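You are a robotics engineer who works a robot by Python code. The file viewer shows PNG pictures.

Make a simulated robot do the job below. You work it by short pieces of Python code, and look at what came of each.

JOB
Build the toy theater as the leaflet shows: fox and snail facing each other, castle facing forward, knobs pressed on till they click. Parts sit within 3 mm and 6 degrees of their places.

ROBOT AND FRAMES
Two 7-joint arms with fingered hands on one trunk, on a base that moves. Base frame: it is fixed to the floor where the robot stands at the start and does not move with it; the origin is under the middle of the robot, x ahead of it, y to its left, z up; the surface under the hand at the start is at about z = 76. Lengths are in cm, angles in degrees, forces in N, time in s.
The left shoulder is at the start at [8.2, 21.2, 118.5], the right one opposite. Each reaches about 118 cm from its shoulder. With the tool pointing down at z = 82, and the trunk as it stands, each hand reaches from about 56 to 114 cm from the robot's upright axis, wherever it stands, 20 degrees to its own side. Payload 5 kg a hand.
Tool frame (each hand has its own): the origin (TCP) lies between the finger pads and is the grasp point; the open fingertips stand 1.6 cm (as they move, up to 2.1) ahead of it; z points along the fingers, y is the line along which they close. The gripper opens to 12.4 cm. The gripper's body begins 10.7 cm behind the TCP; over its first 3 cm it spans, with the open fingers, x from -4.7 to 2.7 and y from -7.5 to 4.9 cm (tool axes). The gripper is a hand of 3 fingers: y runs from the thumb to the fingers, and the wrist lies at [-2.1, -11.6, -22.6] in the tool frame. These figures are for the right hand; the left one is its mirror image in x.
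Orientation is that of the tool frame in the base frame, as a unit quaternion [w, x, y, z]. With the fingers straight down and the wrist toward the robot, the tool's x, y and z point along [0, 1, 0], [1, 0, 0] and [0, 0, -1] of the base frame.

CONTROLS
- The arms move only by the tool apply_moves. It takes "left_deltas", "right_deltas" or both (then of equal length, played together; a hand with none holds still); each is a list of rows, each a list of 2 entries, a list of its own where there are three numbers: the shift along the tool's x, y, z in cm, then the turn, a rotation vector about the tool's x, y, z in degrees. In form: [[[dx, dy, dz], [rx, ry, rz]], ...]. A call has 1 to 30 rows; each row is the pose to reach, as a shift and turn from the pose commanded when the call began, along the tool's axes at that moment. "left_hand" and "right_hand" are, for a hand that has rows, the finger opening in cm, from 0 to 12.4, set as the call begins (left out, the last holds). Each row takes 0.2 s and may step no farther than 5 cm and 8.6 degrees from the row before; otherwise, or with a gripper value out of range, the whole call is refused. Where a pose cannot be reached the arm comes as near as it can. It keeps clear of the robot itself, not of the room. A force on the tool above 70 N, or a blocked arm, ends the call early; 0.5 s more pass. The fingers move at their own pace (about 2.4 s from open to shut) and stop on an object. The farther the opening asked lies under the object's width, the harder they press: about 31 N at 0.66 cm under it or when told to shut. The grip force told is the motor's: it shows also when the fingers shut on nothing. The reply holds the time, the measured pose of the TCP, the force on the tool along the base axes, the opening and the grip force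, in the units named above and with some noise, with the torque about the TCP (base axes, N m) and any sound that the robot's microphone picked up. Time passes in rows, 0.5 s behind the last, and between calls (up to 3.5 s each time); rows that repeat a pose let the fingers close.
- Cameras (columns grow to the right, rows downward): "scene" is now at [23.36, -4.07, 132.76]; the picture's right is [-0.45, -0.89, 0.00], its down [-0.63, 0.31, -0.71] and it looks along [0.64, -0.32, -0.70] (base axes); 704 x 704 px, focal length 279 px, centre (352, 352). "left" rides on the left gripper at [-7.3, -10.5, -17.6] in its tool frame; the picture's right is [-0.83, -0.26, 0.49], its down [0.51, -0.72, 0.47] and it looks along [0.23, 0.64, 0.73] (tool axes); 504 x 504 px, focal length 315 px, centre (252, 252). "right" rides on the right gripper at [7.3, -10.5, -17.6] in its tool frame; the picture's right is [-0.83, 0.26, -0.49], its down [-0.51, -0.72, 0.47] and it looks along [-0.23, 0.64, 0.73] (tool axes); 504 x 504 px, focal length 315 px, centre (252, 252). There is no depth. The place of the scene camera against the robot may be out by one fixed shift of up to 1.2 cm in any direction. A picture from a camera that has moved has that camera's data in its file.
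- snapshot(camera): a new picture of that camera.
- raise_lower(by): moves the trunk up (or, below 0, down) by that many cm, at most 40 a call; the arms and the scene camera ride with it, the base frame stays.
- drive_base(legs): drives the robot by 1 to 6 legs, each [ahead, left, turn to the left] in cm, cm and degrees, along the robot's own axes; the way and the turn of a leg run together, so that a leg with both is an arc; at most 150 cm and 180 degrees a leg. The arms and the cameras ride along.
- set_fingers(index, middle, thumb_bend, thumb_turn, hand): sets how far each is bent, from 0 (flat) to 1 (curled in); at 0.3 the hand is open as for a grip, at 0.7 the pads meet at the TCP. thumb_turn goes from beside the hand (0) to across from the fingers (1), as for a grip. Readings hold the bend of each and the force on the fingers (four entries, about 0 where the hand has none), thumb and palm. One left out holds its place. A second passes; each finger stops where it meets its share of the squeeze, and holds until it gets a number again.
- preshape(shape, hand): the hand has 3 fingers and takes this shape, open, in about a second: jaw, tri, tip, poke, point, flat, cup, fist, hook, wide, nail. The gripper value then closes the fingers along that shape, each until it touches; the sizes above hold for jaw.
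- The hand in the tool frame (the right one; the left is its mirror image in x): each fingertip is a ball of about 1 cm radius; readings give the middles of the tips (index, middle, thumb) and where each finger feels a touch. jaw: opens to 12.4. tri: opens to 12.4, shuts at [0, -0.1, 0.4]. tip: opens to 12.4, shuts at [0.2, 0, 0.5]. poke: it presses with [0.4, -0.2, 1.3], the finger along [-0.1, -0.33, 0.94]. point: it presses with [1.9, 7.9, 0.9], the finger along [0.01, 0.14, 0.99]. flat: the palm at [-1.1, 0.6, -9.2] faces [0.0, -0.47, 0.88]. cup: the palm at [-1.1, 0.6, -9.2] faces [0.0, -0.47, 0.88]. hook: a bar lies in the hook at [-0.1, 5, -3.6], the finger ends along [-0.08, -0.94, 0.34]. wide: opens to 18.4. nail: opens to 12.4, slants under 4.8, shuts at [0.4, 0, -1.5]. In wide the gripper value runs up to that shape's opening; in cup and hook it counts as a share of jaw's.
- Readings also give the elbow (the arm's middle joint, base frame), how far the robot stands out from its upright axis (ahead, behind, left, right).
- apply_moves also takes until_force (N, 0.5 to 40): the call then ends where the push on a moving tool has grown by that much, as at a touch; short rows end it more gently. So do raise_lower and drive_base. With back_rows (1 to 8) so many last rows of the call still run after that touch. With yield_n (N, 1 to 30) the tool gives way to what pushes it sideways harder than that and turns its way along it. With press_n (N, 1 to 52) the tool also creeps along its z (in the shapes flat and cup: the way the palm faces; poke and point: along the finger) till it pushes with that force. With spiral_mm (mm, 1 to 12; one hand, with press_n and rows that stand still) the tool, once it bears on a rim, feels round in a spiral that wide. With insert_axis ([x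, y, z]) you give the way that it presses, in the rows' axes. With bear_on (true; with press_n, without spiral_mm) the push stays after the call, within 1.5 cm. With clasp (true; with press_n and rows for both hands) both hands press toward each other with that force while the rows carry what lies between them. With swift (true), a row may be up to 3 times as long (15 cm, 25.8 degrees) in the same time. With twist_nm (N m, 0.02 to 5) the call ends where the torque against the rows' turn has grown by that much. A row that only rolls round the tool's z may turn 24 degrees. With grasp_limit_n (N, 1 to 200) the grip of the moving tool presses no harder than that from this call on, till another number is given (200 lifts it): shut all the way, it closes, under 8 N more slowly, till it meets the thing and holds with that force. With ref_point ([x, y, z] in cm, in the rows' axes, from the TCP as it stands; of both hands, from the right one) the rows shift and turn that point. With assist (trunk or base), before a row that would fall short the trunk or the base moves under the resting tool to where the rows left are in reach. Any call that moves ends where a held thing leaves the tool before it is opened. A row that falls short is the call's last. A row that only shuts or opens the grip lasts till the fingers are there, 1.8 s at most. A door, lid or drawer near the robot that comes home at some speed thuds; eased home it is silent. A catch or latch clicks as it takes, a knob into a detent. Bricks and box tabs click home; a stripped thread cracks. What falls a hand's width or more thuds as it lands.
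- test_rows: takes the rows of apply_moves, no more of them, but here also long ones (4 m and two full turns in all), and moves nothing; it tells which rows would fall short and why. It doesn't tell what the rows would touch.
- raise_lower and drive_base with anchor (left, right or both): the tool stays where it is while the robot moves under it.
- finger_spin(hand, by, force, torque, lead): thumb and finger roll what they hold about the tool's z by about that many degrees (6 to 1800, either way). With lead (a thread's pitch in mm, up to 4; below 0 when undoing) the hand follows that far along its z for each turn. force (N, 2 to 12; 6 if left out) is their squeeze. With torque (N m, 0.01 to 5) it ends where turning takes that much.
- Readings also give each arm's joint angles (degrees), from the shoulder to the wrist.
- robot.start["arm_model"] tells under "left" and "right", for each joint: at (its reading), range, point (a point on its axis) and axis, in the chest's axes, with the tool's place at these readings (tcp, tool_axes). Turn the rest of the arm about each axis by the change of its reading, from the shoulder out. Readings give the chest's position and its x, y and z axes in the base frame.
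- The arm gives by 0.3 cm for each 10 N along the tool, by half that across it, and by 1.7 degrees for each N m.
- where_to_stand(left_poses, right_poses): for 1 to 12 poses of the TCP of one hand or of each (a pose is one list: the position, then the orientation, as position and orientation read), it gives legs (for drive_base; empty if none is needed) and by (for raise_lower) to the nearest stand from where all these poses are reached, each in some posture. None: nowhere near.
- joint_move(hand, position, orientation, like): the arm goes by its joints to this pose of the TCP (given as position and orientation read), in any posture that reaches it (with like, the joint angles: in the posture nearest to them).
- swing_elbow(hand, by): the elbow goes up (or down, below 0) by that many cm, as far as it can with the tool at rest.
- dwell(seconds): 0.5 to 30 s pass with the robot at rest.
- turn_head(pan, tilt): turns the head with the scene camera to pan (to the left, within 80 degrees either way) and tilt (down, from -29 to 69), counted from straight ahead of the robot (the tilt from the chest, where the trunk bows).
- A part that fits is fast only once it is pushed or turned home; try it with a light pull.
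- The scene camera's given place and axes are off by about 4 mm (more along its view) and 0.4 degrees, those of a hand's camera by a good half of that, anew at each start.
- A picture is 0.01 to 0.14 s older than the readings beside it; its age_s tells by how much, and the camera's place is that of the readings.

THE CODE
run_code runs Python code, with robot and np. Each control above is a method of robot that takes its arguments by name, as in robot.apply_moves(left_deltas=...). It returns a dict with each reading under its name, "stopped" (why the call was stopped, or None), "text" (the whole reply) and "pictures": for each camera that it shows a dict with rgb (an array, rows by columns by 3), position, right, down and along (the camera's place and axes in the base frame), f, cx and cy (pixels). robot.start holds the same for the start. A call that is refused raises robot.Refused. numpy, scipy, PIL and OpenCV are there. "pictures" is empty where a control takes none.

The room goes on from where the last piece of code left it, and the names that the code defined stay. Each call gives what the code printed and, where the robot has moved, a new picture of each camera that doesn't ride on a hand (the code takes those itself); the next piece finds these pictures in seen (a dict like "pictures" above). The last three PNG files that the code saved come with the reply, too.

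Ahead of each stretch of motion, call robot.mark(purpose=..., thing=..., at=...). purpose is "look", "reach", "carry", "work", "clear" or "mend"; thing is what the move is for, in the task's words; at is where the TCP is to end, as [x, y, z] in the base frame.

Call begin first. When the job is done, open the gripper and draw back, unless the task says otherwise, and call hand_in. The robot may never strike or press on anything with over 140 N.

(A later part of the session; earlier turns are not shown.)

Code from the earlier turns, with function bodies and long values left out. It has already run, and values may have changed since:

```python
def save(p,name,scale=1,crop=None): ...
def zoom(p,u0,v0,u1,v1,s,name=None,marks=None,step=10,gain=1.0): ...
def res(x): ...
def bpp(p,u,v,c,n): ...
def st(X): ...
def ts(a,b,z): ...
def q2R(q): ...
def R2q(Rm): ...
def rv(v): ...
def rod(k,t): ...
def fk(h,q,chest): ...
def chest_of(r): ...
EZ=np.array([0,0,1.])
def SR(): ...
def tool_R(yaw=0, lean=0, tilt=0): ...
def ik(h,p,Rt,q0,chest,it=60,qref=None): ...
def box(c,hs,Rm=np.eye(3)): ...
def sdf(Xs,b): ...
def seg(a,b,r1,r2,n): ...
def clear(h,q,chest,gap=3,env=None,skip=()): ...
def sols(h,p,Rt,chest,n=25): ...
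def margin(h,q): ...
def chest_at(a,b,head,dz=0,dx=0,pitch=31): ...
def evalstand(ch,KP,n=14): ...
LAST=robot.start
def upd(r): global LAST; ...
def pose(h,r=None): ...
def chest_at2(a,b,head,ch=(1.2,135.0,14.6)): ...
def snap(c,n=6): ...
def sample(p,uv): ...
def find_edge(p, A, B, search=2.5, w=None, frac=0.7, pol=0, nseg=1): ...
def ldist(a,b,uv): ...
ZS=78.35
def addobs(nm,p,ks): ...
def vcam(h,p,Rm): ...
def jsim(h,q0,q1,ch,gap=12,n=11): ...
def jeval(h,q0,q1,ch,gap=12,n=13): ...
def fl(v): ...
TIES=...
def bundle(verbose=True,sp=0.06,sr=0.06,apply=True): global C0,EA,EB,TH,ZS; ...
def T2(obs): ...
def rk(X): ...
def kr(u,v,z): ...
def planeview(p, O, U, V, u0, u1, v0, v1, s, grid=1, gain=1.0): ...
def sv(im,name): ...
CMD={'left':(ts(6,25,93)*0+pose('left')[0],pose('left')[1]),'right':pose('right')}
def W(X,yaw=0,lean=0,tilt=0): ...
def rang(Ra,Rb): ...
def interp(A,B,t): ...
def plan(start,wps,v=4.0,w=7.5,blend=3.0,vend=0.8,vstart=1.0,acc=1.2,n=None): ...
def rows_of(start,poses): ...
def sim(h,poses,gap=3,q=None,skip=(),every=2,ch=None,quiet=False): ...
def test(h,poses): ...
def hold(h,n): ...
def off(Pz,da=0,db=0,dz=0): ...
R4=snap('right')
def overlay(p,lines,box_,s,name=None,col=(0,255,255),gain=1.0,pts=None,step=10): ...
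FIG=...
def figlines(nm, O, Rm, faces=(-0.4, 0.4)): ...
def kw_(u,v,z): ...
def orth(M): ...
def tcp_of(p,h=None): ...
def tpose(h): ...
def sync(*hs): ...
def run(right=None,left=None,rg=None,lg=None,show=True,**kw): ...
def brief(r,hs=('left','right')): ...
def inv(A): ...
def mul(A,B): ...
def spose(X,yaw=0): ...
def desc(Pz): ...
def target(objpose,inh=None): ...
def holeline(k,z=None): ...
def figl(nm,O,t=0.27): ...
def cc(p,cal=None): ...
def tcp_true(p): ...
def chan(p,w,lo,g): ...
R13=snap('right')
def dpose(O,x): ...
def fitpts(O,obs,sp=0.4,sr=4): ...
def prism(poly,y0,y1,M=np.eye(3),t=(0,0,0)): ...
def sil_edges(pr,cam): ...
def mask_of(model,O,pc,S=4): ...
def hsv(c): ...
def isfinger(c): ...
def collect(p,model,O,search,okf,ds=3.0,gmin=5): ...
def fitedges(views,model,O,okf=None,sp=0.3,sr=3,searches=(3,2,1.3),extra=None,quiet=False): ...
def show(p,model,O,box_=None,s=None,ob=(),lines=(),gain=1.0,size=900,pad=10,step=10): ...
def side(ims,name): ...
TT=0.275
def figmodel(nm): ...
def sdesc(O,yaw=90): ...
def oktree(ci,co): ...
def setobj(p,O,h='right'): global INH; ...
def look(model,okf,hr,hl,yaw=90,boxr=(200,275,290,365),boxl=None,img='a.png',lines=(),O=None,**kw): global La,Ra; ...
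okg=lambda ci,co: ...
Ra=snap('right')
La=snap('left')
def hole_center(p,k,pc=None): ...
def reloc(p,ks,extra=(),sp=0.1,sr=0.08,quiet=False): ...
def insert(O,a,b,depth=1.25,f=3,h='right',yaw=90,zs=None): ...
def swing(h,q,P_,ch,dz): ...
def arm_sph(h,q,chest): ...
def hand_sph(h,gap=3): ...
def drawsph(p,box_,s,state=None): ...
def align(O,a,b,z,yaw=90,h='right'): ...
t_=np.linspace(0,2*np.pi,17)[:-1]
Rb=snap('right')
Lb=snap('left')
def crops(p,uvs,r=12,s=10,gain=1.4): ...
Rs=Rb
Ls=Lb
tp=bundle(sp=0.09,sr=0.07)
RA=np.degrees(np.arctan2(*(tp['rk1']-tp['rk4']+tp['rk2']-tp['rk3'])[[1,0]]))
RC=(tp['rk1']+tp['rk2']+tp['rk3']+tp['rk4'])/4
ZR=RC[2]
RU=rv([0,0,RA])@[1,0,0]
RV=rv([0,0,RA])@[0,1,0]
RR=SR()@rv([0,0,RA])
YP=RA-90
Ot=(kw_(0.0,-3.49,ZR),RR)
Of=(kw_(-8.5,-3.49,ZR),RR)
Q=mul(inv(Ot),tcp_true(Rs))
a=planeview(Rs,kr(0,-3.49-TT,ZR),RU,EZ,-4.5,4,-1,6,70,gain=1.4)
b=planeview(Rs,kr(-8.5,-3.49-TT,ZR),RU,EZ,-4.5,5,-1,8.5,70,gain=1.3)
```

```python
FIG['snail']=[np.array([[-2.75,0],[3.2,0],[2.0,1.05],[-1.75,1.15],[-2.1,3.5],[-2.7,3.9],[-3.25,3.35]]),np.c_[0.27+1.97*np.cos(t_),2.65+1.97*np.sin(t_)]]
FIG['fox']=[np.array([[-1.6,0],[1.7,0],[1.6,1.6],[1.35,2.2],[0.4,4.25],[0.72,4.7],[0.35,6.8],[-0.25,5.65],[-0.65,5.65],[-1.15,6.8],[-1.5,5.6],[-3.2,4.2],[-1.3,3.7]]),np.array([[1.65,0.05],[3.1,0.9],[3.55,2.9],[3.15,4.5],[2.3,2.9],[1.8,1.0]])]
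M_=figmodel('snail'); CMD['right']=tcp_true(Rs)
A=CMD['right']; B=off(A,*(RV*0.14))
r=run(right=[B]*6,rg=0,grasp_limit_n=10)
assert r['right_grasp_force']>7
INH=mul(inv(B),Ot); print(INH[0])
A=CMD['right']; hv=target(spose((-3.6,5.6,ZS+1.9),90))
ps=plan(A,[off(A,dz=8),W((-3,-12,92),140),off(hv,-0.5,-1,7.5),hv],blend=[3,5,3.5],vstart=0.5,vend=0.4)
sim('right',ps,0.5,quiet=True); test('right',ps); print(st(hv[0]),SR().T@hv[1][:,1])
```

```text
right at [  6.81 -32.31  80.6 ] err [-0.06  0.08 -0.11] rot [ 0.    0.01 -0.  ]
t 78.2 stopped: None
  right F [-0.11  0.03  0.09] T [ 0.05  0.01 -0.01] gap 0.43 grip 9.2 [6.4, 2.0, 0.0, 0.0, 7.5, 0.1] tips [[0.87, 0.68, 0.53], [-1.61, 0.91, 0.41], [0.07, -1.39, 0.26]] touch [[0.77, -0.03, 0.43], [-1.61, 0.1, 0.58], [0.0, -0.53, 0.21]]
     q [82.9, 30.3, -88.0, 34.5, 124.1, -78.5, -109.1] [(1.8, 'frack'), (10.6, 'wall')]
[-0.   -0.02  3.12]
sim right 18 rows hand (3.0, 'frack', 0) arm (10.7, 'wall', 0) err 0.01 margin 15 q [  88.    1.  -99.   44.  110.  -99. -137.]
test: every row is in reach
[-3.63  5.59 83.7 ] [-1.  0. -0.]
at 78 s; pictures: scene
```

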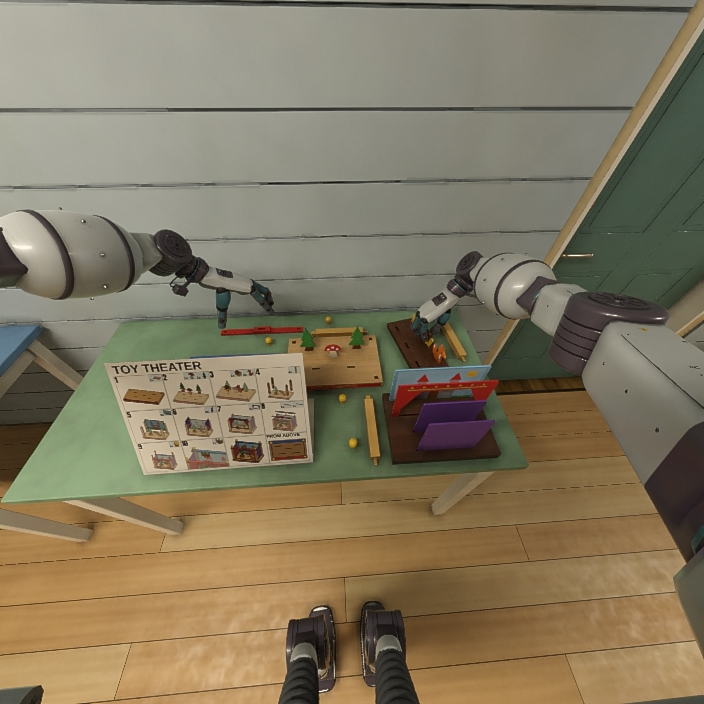

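```python
robot.mark(purpose='carry',thing='snail',at=fl(target(spose((-3.6,5.6,ZS),90))[0]))
r=run(right=ps)
def oksnail(ci,co):
    h,s,v=hsv(ci); ho,so_,vo=hsv(co)
    return (not isfinger(ci)) and ((40<h<60 and s>0.65) or (h<30 and s>0.5 and v<0.45)) and (so_<0.62 or isfinger(co))
HL3=['BL','FL','FR','BR']
O2=look(M_,oksnail,['fr','FR','FL'],HL3,lines=[holeline('fl')],boxr=(185,270,290,370),sp=0.25,sr=3,searches=(4,3,2,1.3)); save(Ra,'b.png',1.5)
```

```text
right at [-3.55  5.28 83.79] err [ 0.08 -0.31  0.09] rot [-0.04 -0.27 -0.17]
t 82.4 stopped: None
  right F [ 0.66 -0.12 -0.6 ] T [ 0.02  0.01 -0.02] gap 0.37 grip 10.2 [5.6, 2.5, 0.1, 0.1, 8.1, 0.0] tips [[0.87, 0.68, 0.53], [-1.45, 0.84, 0.48], [0.07, -1.39, 0.26]] touch [[0.74, -0.02, 0.45], [-1.47, 0.06, 0.37], [0.01, -0.66, 0.33]]
     q [87.7, 1.8, -98.0, 44.3, 109.3, -99.0, -137.3] [(3.9, 'stage'), (11.8, 'leaflet')]
reloc right ['fr', 'FR'] [ 0.09 -0.07  0.04] [-0.02 -0.02  0.04] res 0.08
reloc left ['BL', 'FL', 'BR'] [-0.02  0.1  -0.02] [ 0.01 -0.01  0.01] res 0.08
expected (array([-3.41,  5.2 , 80.71]), array([-0.06, -0.29, -0.13]))
fit n [10, 37] rms px 0.34 moved [ 0.27 -0.13  0.22  0.7  -4.17  0.77] sd [0.06 0.01 0.05 0.3  1.1  0.26]
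measured (array([-3.28,  5.47, 80.93]), array([4.1 , 0.41, 0.65])) tab [-3.29  5.56 79.68]
at 82 s; pictures: scene, a.png, b.png
```

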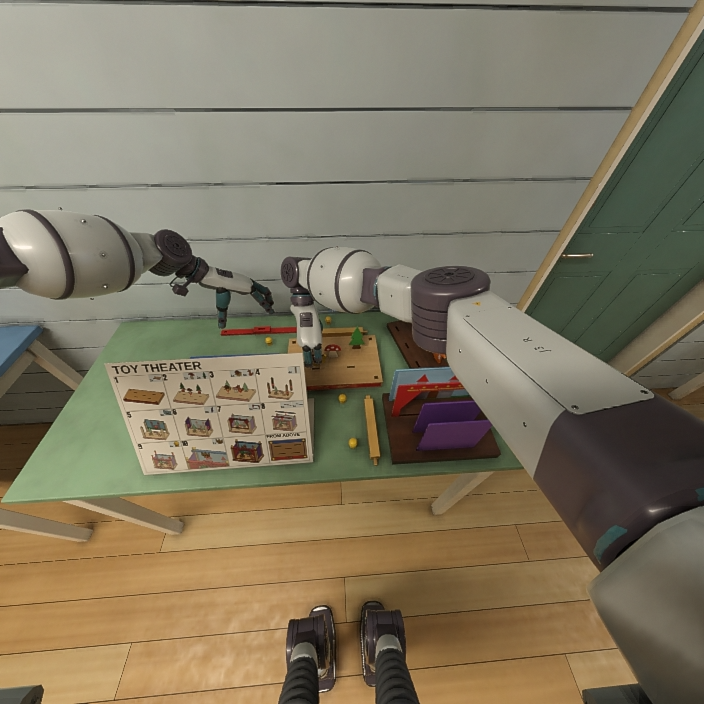

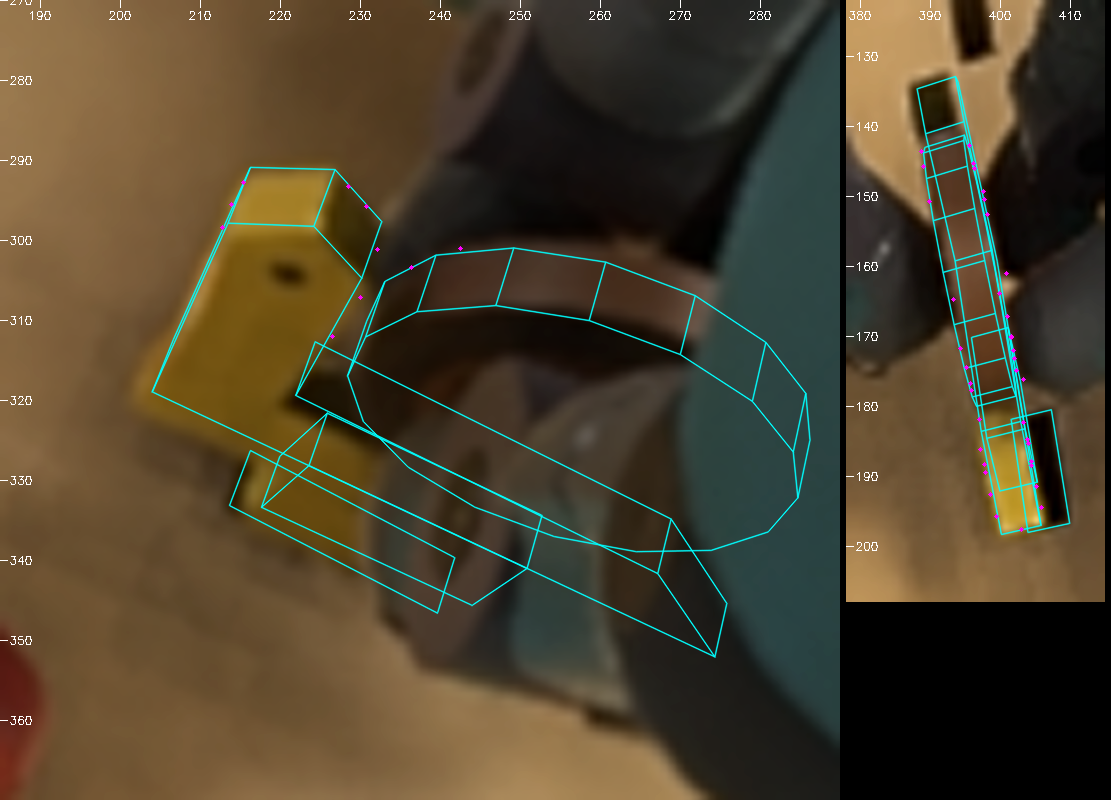

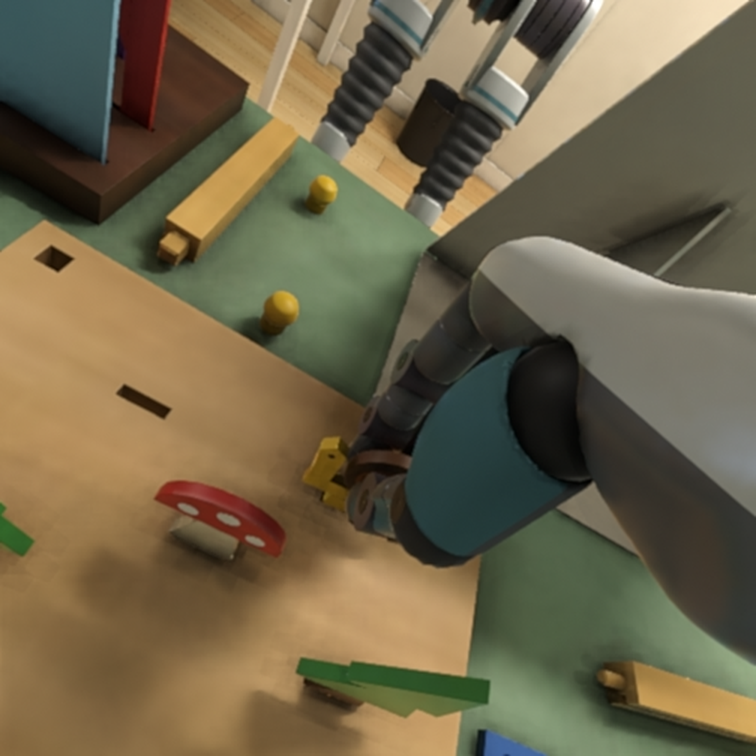

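```python
O1=fitpts(mul(tcp_true(Ra),INH),[(Ra,(-2.75,-TT,0),(200.7,320.3)),(Ra,(-2.75,TT,0),(203,314)),(Ra,(-3.25,-TT,3.35),(213,298.3)),(Ra,(-3.25,TT,3.35),(216,291.5)),(Ra,(-2.7,-TT,3.9),(224.3,298)),(Ra,(-2.7,TT,3.9),(226.7,291.2)),(Ra,(-2.65,-TT,3.15),(221,304.2)),(Ra,(-1.15,-TT,-1.25),(215,333.7)),(La,(3.2,-TT,0),(399.7,198.5)),(La,(3.2,TT,0),(406,197)),(La,(-3.25,-TT,3.35),(387,134.5)),(La,(-3.25,TT,3.35),(393.3,132.7))])
print(sdesc(O1))
def oksnail(ci,co):
    h,s,v=hsv(ci); ho,so_,vo=hsv(co)
    return (40<h<60 and s>0.68 and not (40<ho<60 and so_>0.68) and not isfinger(co)) or (h<30 and s>0.4 and 0.12<v<0.5 and 25<ho<42 and vo>0.4)
O2,ob=fitedges([Ra,La],M_,O1,oksnail,sp=0.1,sr=1.5,searches=(1.5,1.2)); print(sdesc(O2),'tab',st(O2[0]+O2[1]@[0,0,-1.25]))
side([show(Ra,M_,O2,(190,280,260,350),12,ob,[holeline('fl')],gain=1.4),show(La,M_,O2,None,10,ob,[holeline('fl')],gain=1.3)],'a.png')
```

```text
pts res [ 0.5 -0.2  0.6 -0.5  0.3  0.  -0.3 -0.2  0.2  0.5  0.1  0.2 -0.6 -0.7 -0.8  0.8  0.4 -0.4 -0.3 -0.2  0.4  0.3 -0.6  0.4]
(array([-3.15,  5.29, 80.89]), array([ 1.48, -1.92,  2.66]))
fit n [14, 18] rms px 0.21 moved [ 0.03 -0.04  0.03 -0.46 -0.03  0.43] sd [0.02 0.01 0.03 0.27 0.4  0.27]
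(array([-3.12,  5.32, 80.92]), array([ 1.51, -2.39,  3.08])) tab [-3.06  5.35 79.67]
at 82 s; pictures: a.png
```

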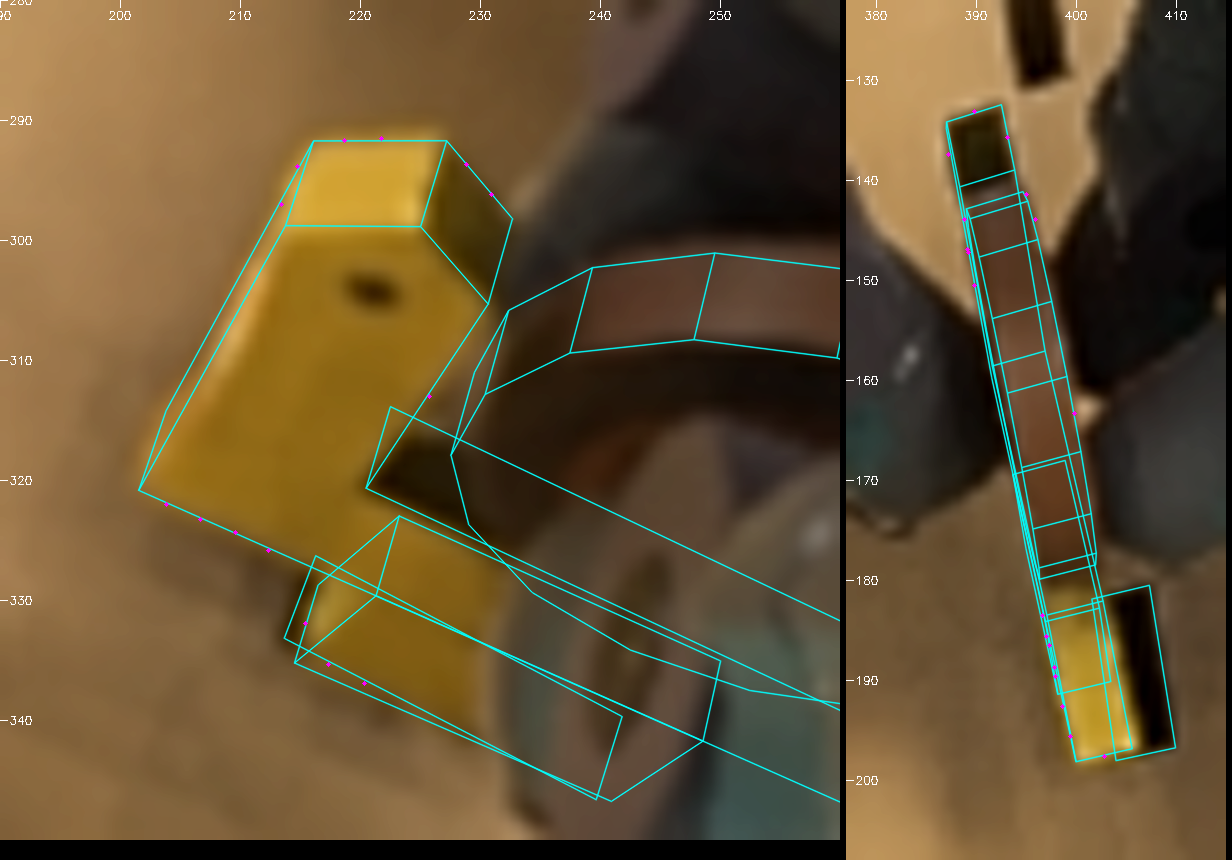

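```python
def finish(model,okf,hr,hl,a,b,key,boxr=(185,270,290,370)):
    global O2
    O2=look(model,okf,hr,hl,lines=[holeline(key)],sp=0.1,sr=1.2,searches=(2,1.5,1.2),img='a.png',boxr=boxr)
    e=sdesc(O2)
    if np.abs(e[0][:2]-[a,b]).max()<0.22 and np.abs(e[1]).max()<2:
        setobj(Ra,O2); r=insert(O2,a,b)
        O2=look(model,okf,hr,hl,lines=[holeline(key)],sp=0.15,sr=2,searches=(2.5,1.5,1.2),img='b.png',boxr=boxr)
setobj(Ra,O2); r=align(O2,-3.6,5.6,ZS+1.55)
finish(M_,oksnail,['fr','FR'],HL3,-3.6,5.6,'fl')
```

```text
right at [-3.96  5.83 83.1 ] err [-0.13  0.26 -0.04] rot [-0.12  0.27  0.47]
t 83.3 stopped: None
  right F [ 0.25 -0.14 -0.2 ] T [-0.01 -0.02  0.01] gap 0.25 grip 9.0 [5.9, 1.8, 0.0, 0.0, 7.6, 0.1] tips [[0.87, 0.68, 0.53], [-1.61, 0.92, 0.42], [0.07, -1.39, 0.26]] touch [[0.87, -0.03, 0.54], [-1.65, 0.12, 0.39], [0.1, -0.63, 0.35]]
     q [86.6, -0.7, -97.8, 39.3, 110.3, -101.2, -136.3] [(3.2, 'stage'), (10.8, 'leaflet')]
reloc right ['fr'] [-0.04 -0.13  0.04] [-0.03  0.01  0.01] res 0.03
reloc left ['BL', 'FL'] [-0.03  0.06 -0.06] [ 0.04  0.01 -0.01] res 0.04
expected (array([-3.79,  5.71, 80.23]), array([-0.16,  0.29,  0.48]))
fit n [7, 11] rms px 0.29 moved [-0.    0.07  0.    1.13 -0.07 -0.37] sd [0.05 0.02 0.05 0.57 0.9  0.46]
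measured (array([-3.86,  5.71, 80.23]), array([-0.09,  1.42,  0.11])) tab [-3.89  5.7  78.98]
at 83 s; pictures: scene, a.png
```

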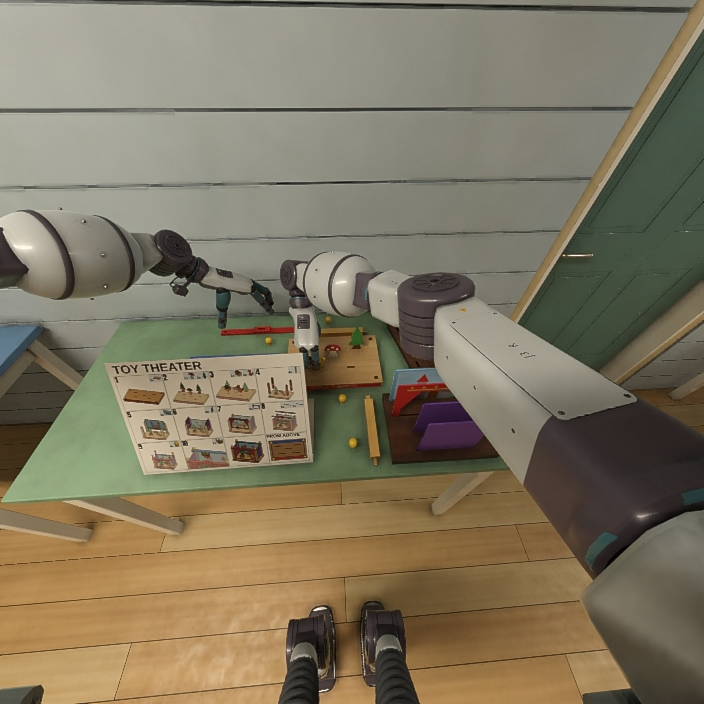

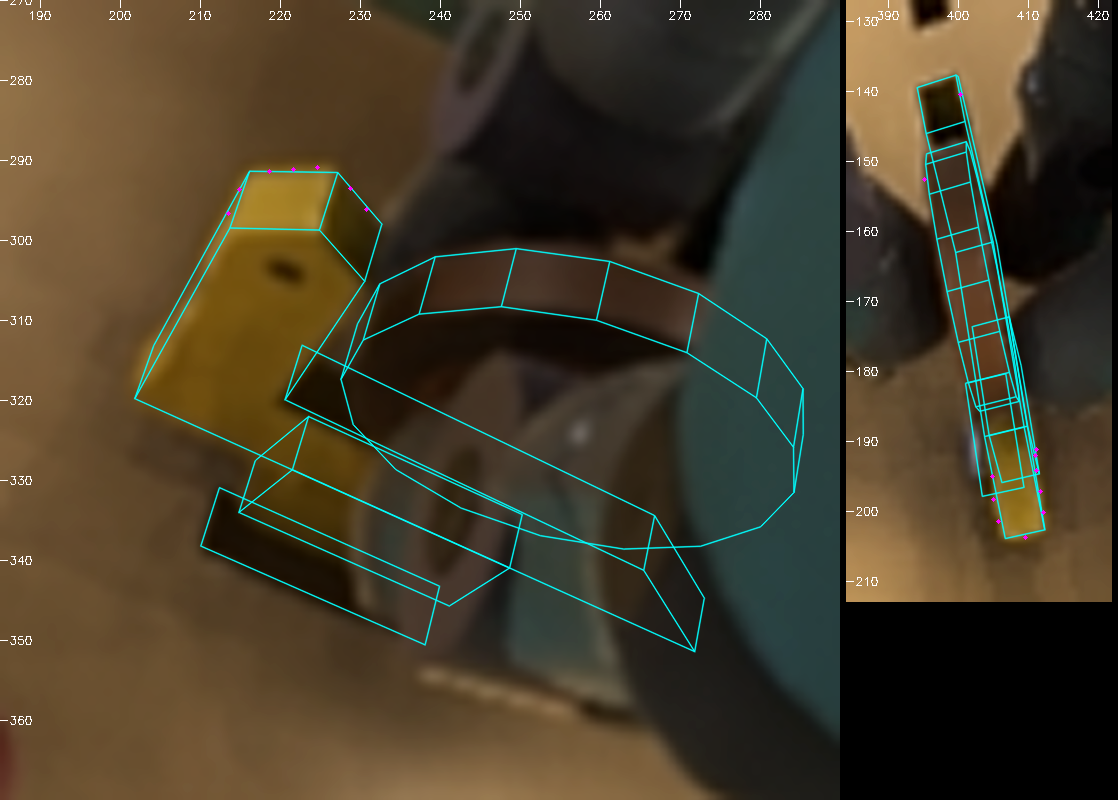

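```python
O2=(O2[0],SR()@rv([0,0.9,0])@rv([0,0,90.2]))
setobj(Ra,O2)
ps=[target(spose((-3.6,5.6,z),90)) for z in (80.2,80.12,80.0,79.85,79.65,79.35,79.0,78.7,78.4)]
r=run(right=ps,until_force=3)
O2=look(M_,oksnail,['fr','FR'],HL3,lines=[holeline('fl')],sp=0.15,sr=2,searches=(2.5,1.5,1.2),img='b.png',boxr=(185,270,290,370))
```

```text
right at [-3.71  5.61 82.78] err [0.08 0.02 1.46] rot [-0.02 -0.15 -0.31]
t 85.0 stopped: stopped in row 6 (right hand): the force on the tool changed by as much as was asked; the commanded pose now lies on the row's line, as far along as the tool got
  * stopped in row 6 (right hand) the force on the tool changed by as much as was asked; the commanded pose now lies on the row's line, as far along as the tool got
  right F [-0.03  0.82 -0.3 ] T [ 0.   -0.01  0.02] gap 0.27 grip 9.8 [5.8, 1.8, 0.1, 0.0, 7.6, 0.0] tips [[0.87, 0.68, 0.53], [-1.56, 1.04, 0.4], [0.07, -1.39, 0.26]] touch [[0.85, 0.0, 0.43], [-1.58, 0.06, 0.49], [0.13, -0.58, 0.4]]
     q [86.5, -0.2, -97.6, 40.0, 109.5, -100.1, -135.8] [(2.8, 'stage'), (10.9, 'leaflet')]
reloc right ['fr'] [ 0.01 -0.14  0.02] [-0.03  0.    0.02] res 0.03
reloc left ['BL', 'FL'] [-0.02  0.06 -0.07] [ 0.04  0.   -0.01] res 0.05
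expected (array([-3.51,  5.47, 79.88]), array([-0.05, -0.15, -0.29]))
fit n [7, 21] rms px 0.2 moved [ 0.   -0.03  0.03  0.1   0.09  0.81] sd [0.07 0.01 0.05 0.41 1.22 0.33]
measured (array([-3.48,  5.47, 79.91]), array([-0.15, -0.05,  0.52])) tab [-3.48  5.46 78.66]
at 85 s; pictures: scene, b.png
```

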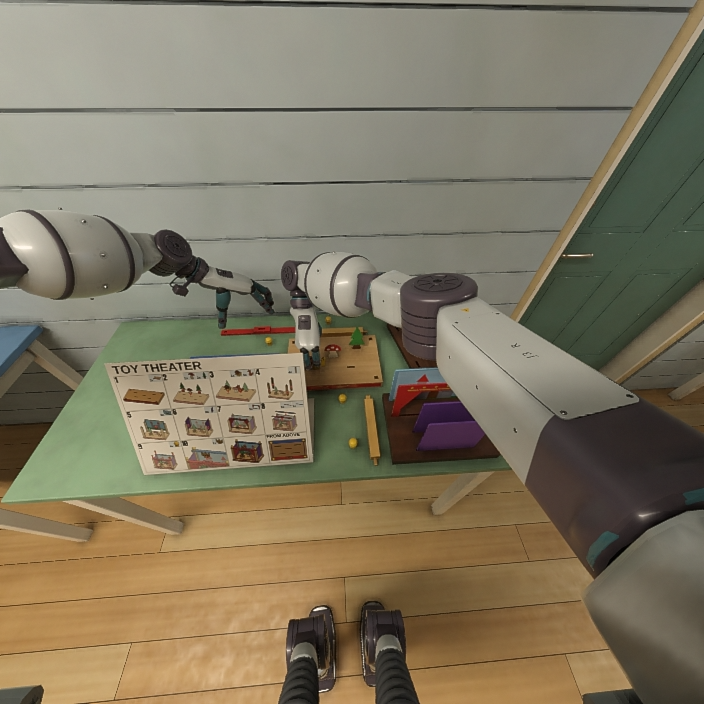

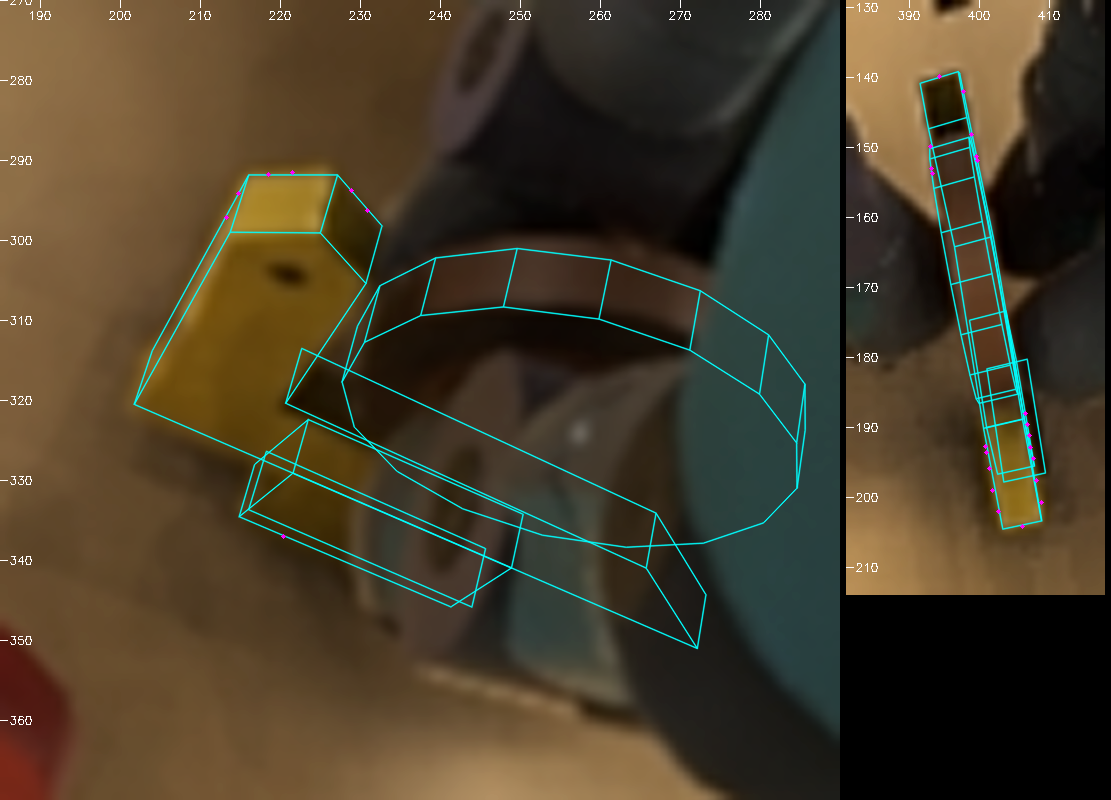

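```python
def slide(da,db,h='right',f=1.8,over=0.2):
    A=CMD[h]; s=np.sign(da)
    path=[(da*0.4,db*0.5),(da*0.8,db),(da+s*over*0.25,db*1.1),(da+s*over*0.55,db*1.1),(da+s*over*0.8,db),(da+s*over,db),(da+s*over*0.8,db),(da+s*over*0.3,db),(da,db),(da,db)]
    return run(**{h:[off(A,x,y,0) for x,y in path]},press_n=f)
r=slide(-0.12,0.11)
O2=look(M_,oksnail,['fr','FR'],HL3,lines=[holeline('fl')],sp=0.15,sr=2,searches=(2.5,1.5,1.2),img='b.png',boxr=(185,270,290,370))
```

```text
right at [-3.87  5.69 82.52] err [-0.04 -0.03 -0.25] rot [0.11 0.06 0.02]
t 87.1 stopped: None
  right F [-0.38 -0.11  0.1 ] T [ 0.01  0.03 -0.02] gap 0.25 grip 9.8 [6.2, 2.2, 0.0, 0.0, 8.1, 0.1] tips [[0.87, 0.68, 0.53], [-1.56, 1.04, 0.4], [0.07, -1.39, 0.26]] touch [[0.82, 0.03, 0.42], [-1.58, 0.07, 0.41], [0.06, -0.6, 0.41]]
     q [86.2, -0.5, -97.5, 39.6, 109.3, -100.1, -135.9] [(2.5, 'stage'), (10.6, 'leaflet')]
reloc right ['fr'] [ 0.02 -0.06  0.  ] [-0.01 -0.    0.01] res 0.01
reloc left ['BL', 'FL'] [-0.02  0.07 -0.05] [ 0.03  0.01 -0.01] res 0.03
expected (array([-3.66,  5.65, 79.61]), array([ 0.07, -0.09, -0.28]))
fit n [8, 19] rms px 0.24 moved [-0.04 -0.05  0.01 -0.19  1.11  0.57] sd [0.03 0.02 0.04 0.45 0.59 0.37]
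measured (array([-3.61,  5.6 , 79.61]), array([-1.04, -0.28,  0.29])) tab [-3.6   5.58 78.36]
at 87 s; pictures: scene, b.png
```

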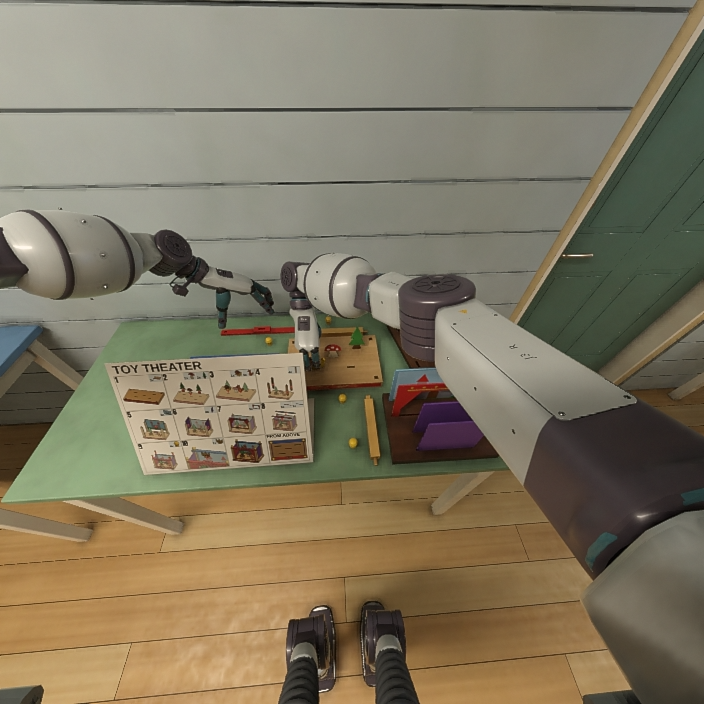

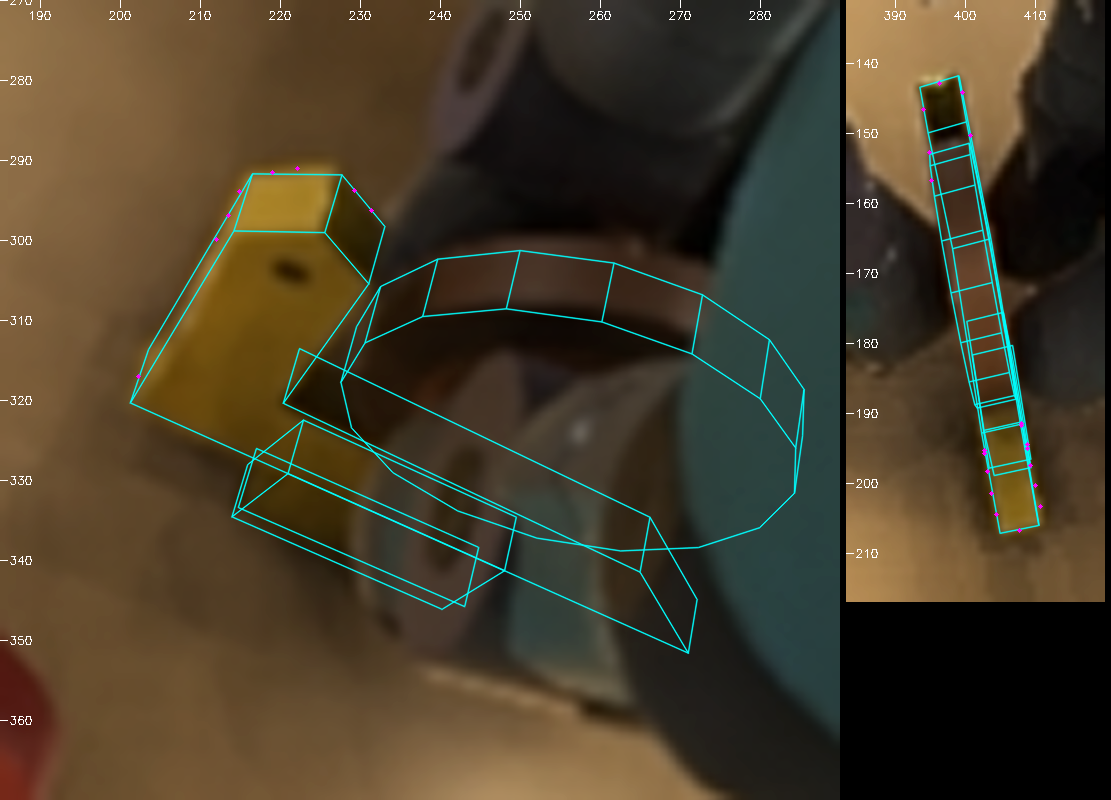

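```python
A=CMD['right']
r=run(right=[off(A,0.02,-0.02,-d) for d in (0.25,0.55,0.85,1.1,1.3)],until_force=4)
p=snap('right',2);reloc(p,['fr','FR']);Oz=sdesc(mul(tcp_true(p),INH));print(Oz)
assert Oz[0][2]<ZS+0.22
A=CMD['right']; GF=kr(-8.73,-3.4,ZR+2.05)
ps=[A,A]+plan(A,[off(A,dz=8.5),W((-3.5,-12,92),140),W(GF+[0,0,10],YP+180),W(GF,YP+180)],blend=[2.5,5,3],vstart=0.5,vend=0.4)
sim('right',ps,3,quiet=True)
robot.mark(purpose='reach',thing='fox',at=fl(ts(*GF)))
r=run(right=ps,rg=2.6)
Rb=snap('right');Lb=snap('left');reloc(Lb,HL3);reloc(Rb,['FR','fr'])
M_=figmodel('fox')
Q=mul(inv(Of),tcp_true(Rb)); print('tips in frame',np.array(LAST['right_fingertips'])@Q[1].T+Q[0])
side([show(Rb,M_,Of,(190,240,320,380),6,gain=1.3),show(Lb,M_,Of,(300,0,430,230),4,lines=figl('snail',spose((-3.6,5.6,ZS),90)),gain=1.3)],'a.png')
```

```text
right at [-3.82  5.71 81.6 ] err [0.04 0.04 0.38] rot [-0.06  0.04  0.01]
t 88.9 stopped: stopped in row 5 (right hand): the force on the tool changed by as much as was asked; the commanded pose now lies on the row's line, as far along as the tool got
  * stopped in row 5 (right hand) the force on the tool changed by as much as was asked; the commanded pose now lies on the row's line, as far along as the tool got
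  right F [ 0.17 -0.58  1.9 ] T [ 0.02  0.02 -0.01] gap 0.32 grip 9.9 [6.0, 2.3, 0.1, 0.1, 8.0, 0.0] tips [[0.87, 0.68, 0.53], [-1.52, 0.85, 0.5], [0.07, -1.39, 0.26]] touch [[0.8, 0.01, 0.42], [-1.62, 0.09, 0.35], [0.06, -0.6, 0.26]]
     q [85.5, -1.1, -97.4, 38.1, 108.6, -100.0, -136.8] [(1.6, 'stage'), (10.0, 'leaflet')]
reloc right ['fr'] [ 0.05 -0.16  0.  ] [-0.04 -0.01  0.02] res 0.04
(array([-3.58,  5.55, 78.69]), array([-0.01, -0.06, -0.25]))
sim right 21 rows hand (0.9, 'frack', 20) arm (10.0, 'leaflet', 0) err 0.01 margin 13 q [  79.   45.  -87.   60.  121.  -71. -101.]
right at [ -1.6  -34.3   79.45] err [ 0.04 -0.01 -0.18] rot [0.2  0.12 0.34]
t 94.6 stopped: None
  right F [ 0.03 -0.1   0.6 ] T [ 0.01  0.01 -0.01] gap 2.63 grip 0.0 [1.0, 0.1, 0.1, 0.0, 0.1, 0.1] tips [[0.85, 2.16, 0.44], [-1.6, 2.13, 0.54], [0.02, -2.39, 0.26]] touch [[1.38, 2.33, 1.58], None, None]
     q [78.4, 44.4, -85.9, 58.7, 120.8, -71.7, -101.9] [(0.6, 'frack'), (10.5, 'sky')]
reloc left ['BL', 'FL', 'FR', 'BR'] [-0.03  0.09 -0.05] [-0.    0.    0.03] res 0.16
reloc right ['FR', 'fr'] [-0.01 -0.03 -0.07] [-0.04  0.01 -0.  ] res 0.05
tips in frame [[-1.08  2.19  1.36]
 [ 1.37  2.17  1.25]
 [-0.23 -2.36  1.52]]
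at 95 s; pictures: scene, a.png
```

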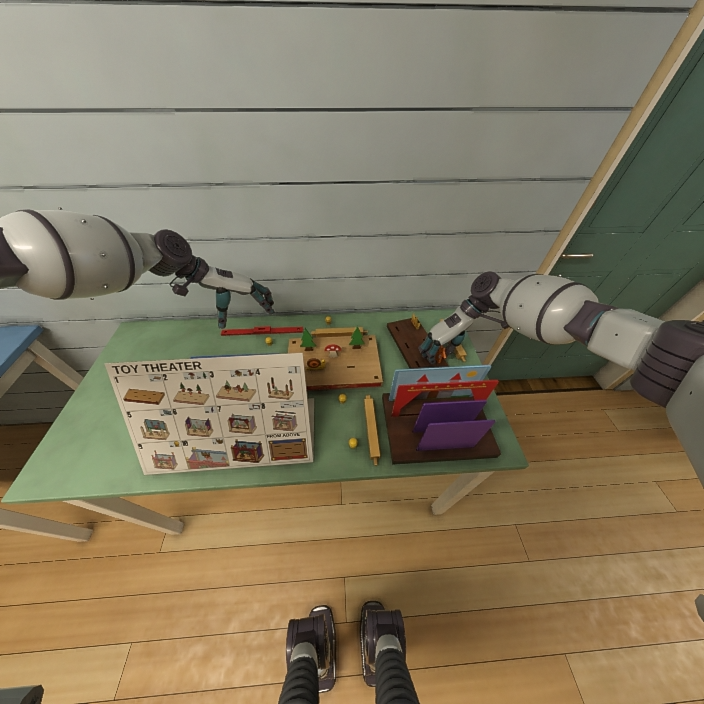

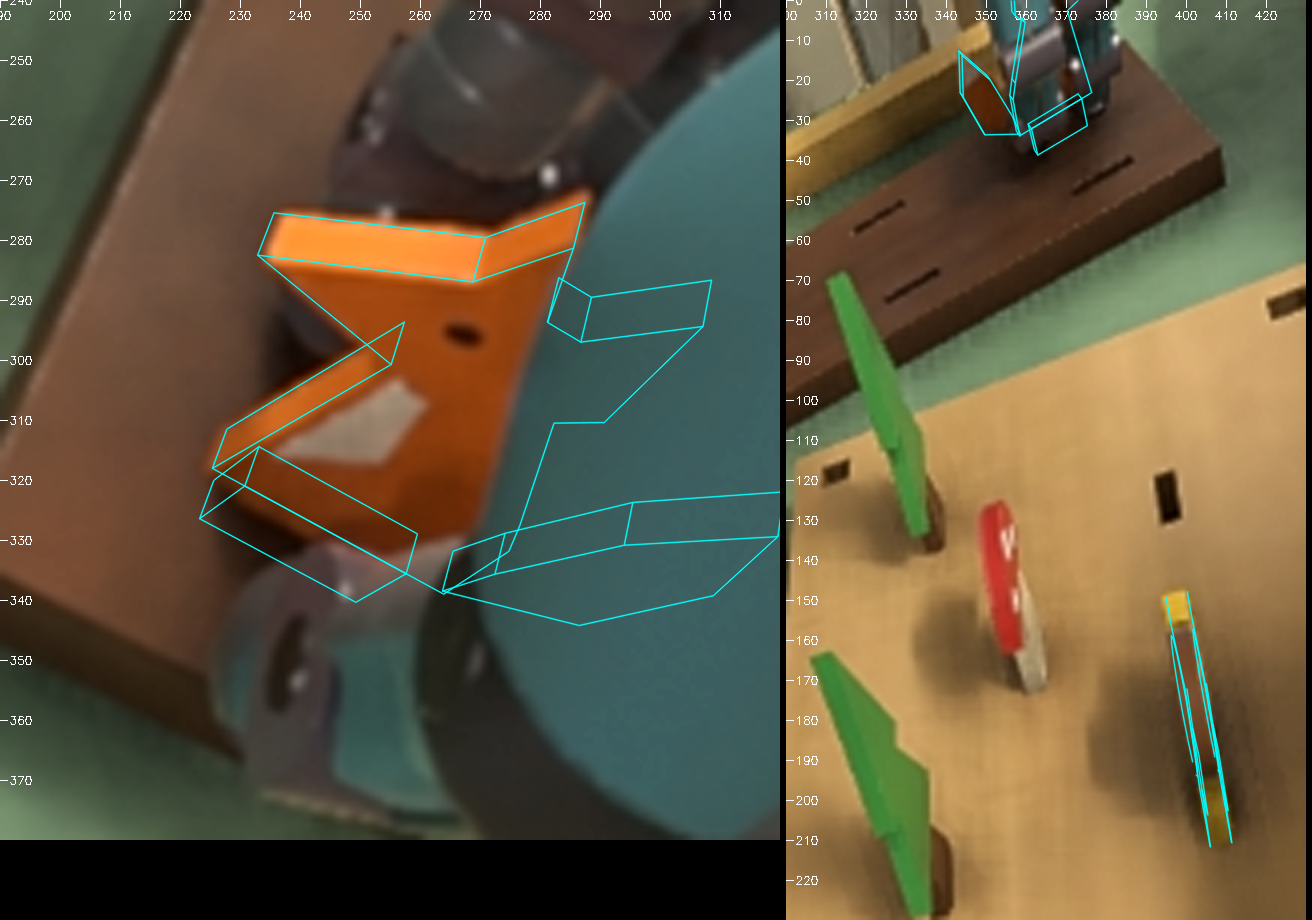

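```python
CMD['right']=tcp_true(Rb); A=CMD['right']; B=off(A,dz=0.38)
r=run(right=[B]*6,rg=0,grasp_limit_n=10)
assert r['right_grasp_force']>7
INH=mul(inv(B),Of); print(INH[0])
A=CMD['right']; hv=target(spose((-3.6,-5.6,ZS+1.9),-90))
ps=plan(A,[off(A,dz=6),W((-4.5,-17,87.5),45),off(hv,-0.3,-0.5,4),hv],blend=[2.5,5,2.5],vstart=0.5,vend=0.3)
sim('right',ps,0.5,every=4); test('right',ps); print(st(hv[0]),SR().T@hv[1][:,1], 'fox nose dir',SR().T@mul(hv,INH)[1]@[-1,0,0])
```

```text
right at [ -1.78 -34.32  79.77] err [-0.17  0.02  0.01] rot [-0.08 -0.01  0.02]
t 96.3 stopped: None
  right F [0.13 0.19 0.18] T [0.01 0.01 0.  ] gap 0.35 grip 9.9 [5.4, 2.6, 0.0, 0.1, 7.8, 0.1] tips [[0.77, 0.87, 0.56], [-1.58, 1.03, 0.54], [0.03, -1.3, 0.3]] touch [[0.74, 0.18, 0.44], [-1.59, 0.21, 0.48], [0.03, -0.39, 0.3]]
     q [78.6, 44.9, -85.8, 59.6, 120.6, -71.8, -101.4] [(1.1, 'frack'), (10.8, 'sky')]
[-0.22 -0.04  2.17]
    0 [ -1.78 -34.32  80.81] [  79.   46.  -86.   61.  120.  -72. -100.] 0.0 [(2.1, 'frack'), (11.5, 'sky')]
    4 [ -2.6  -29.09  86.29] [ 82.  52. -87.  78. 117. -57. -74.] 0.0 [(7.6, 'frack'), (14.4, 'sky')]
    8 [ -3.96 -20.47  87.15] [ 88.  53. -98.  96.  90. -35. -20.] 0.0 [(8.2, 'stage'), (14.4, 'sky')]
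    12 [ -4.26 -12.68  87.21] [ 85.  48. -96. 105.  45. -45.  47.] 0.0 [(7.4, 'stage'), (11.5, 'sky')]
    16 [-3.87 -6.26 86.45] [ 80.  38. -91. 105.  30. -69.  78.] 0.0 [(3.5, 'leaflet'), (10.8, 'leaflet')]
    19 [-3.57 -5.38 82.75] [ 78.  35. -92. 102.  27. -68.  80.] 0.0 [(1.9, 'leaflet'), (8.4, 'red')]
sim right 20 rows hand (1.9, 'leaflet', 18) arm (8.4, 'red', 19) err 0.01 margin 38 q [ 78.  35. -92. 102.  27. -68.  80.]
test: every row is in reach
[-3.57 -5.38 82.75] [1.   0.01 0.  ] fox nose dir [-0.  1.  0.]
at 96 s; pictures: scene
```

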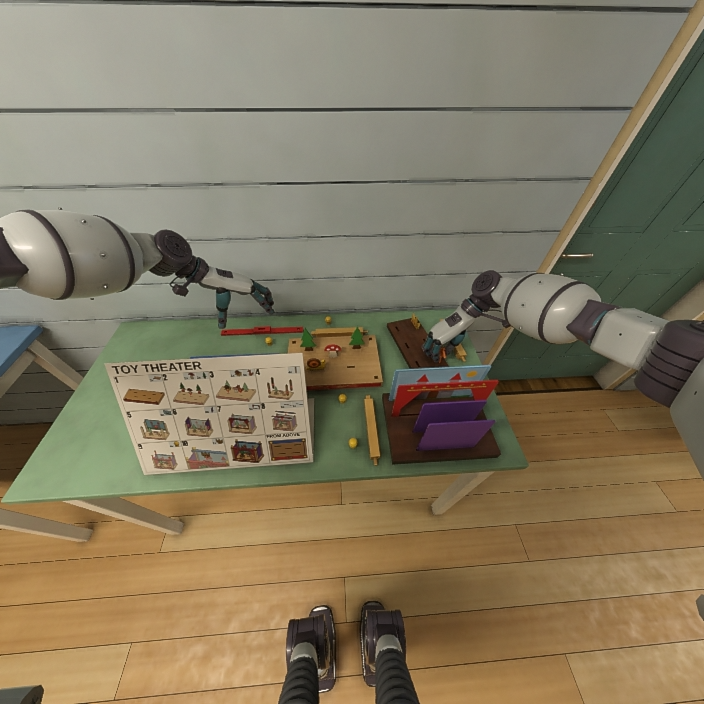

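```python
robot.mark(purpose='carry',thing='fox',at=fl(target(spose((-3.6,-5.6,ZS),-90))[0]))
r=run(right=ps)
def okfox(ci,co):
    h,s,v=hsv(ci); ho,so_,vo=hsv(co)
    return 12<h<32 and s>0.72 and v>0.2 and so_<0.68
HL4=['BL','FL','BR']
O2=look(M_,okfox,['BL','FL'],HL4,yaw=-90,lines=[holeline('fr')],boxr=(195,255,300,360),sp=0.25,sr=3,searches=(4,3,2,1.3)); save(Ra,'b.png',1.5)
```

```text
right at [-3.14 -5.21 82.97] err [0.43 0.17 0.22] rot [ 0.09  0.11 -0.26]
t 100.7 stopped: None
  right F [-0.15 -0.56 -0.7 ] T [ 0.03 -0.   -0.01] gap 0.24 grip 10.0 [5.2, 3.0, 0.0, 0.0, 8.2, 0.0] tips [[0.77, 0.87, 0.56], [-1.52, 0.9, 0.54], [0.03, -1.3, 0.3]] touch [[0.78, 0.06, 0.51], [-1.55, 0.19, 0.41], [-0.01, -0.49, 0.34]]
     q [76.9, 35.1, -90.4, 100.8, 27.2, -67.8, 79.5] [(1.9, 'leaflet'), (8.4, 'red')]
reloc right ['BL'] [-0.05  0.05 -0.03] [0.01 0.02 0.02] res 0.02
reloc left ['BL', 'FL', 'BR'] [-0.03  0.08 -0.07] [0.02 0.   0.01] res 0.1
expected (array([-3.23, -5.37, 80.77]), array([ 0.1 ,  0.13, -0.25]))
fit n [37, 22] rms px 0.31 moved [ 0.13 -0.16  0.06 -2.98 -0.53  0.38] sd [0.02 0.02 0.03 0.2  0.23 0.29]
measured (array([-3.4 , -5.5 , 80.83]), array([-0.42,  3.11,  0.14])) tab [-3.46 -5.51 79.58]
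at 101 s; pictures: scene, a.png, b.png
```

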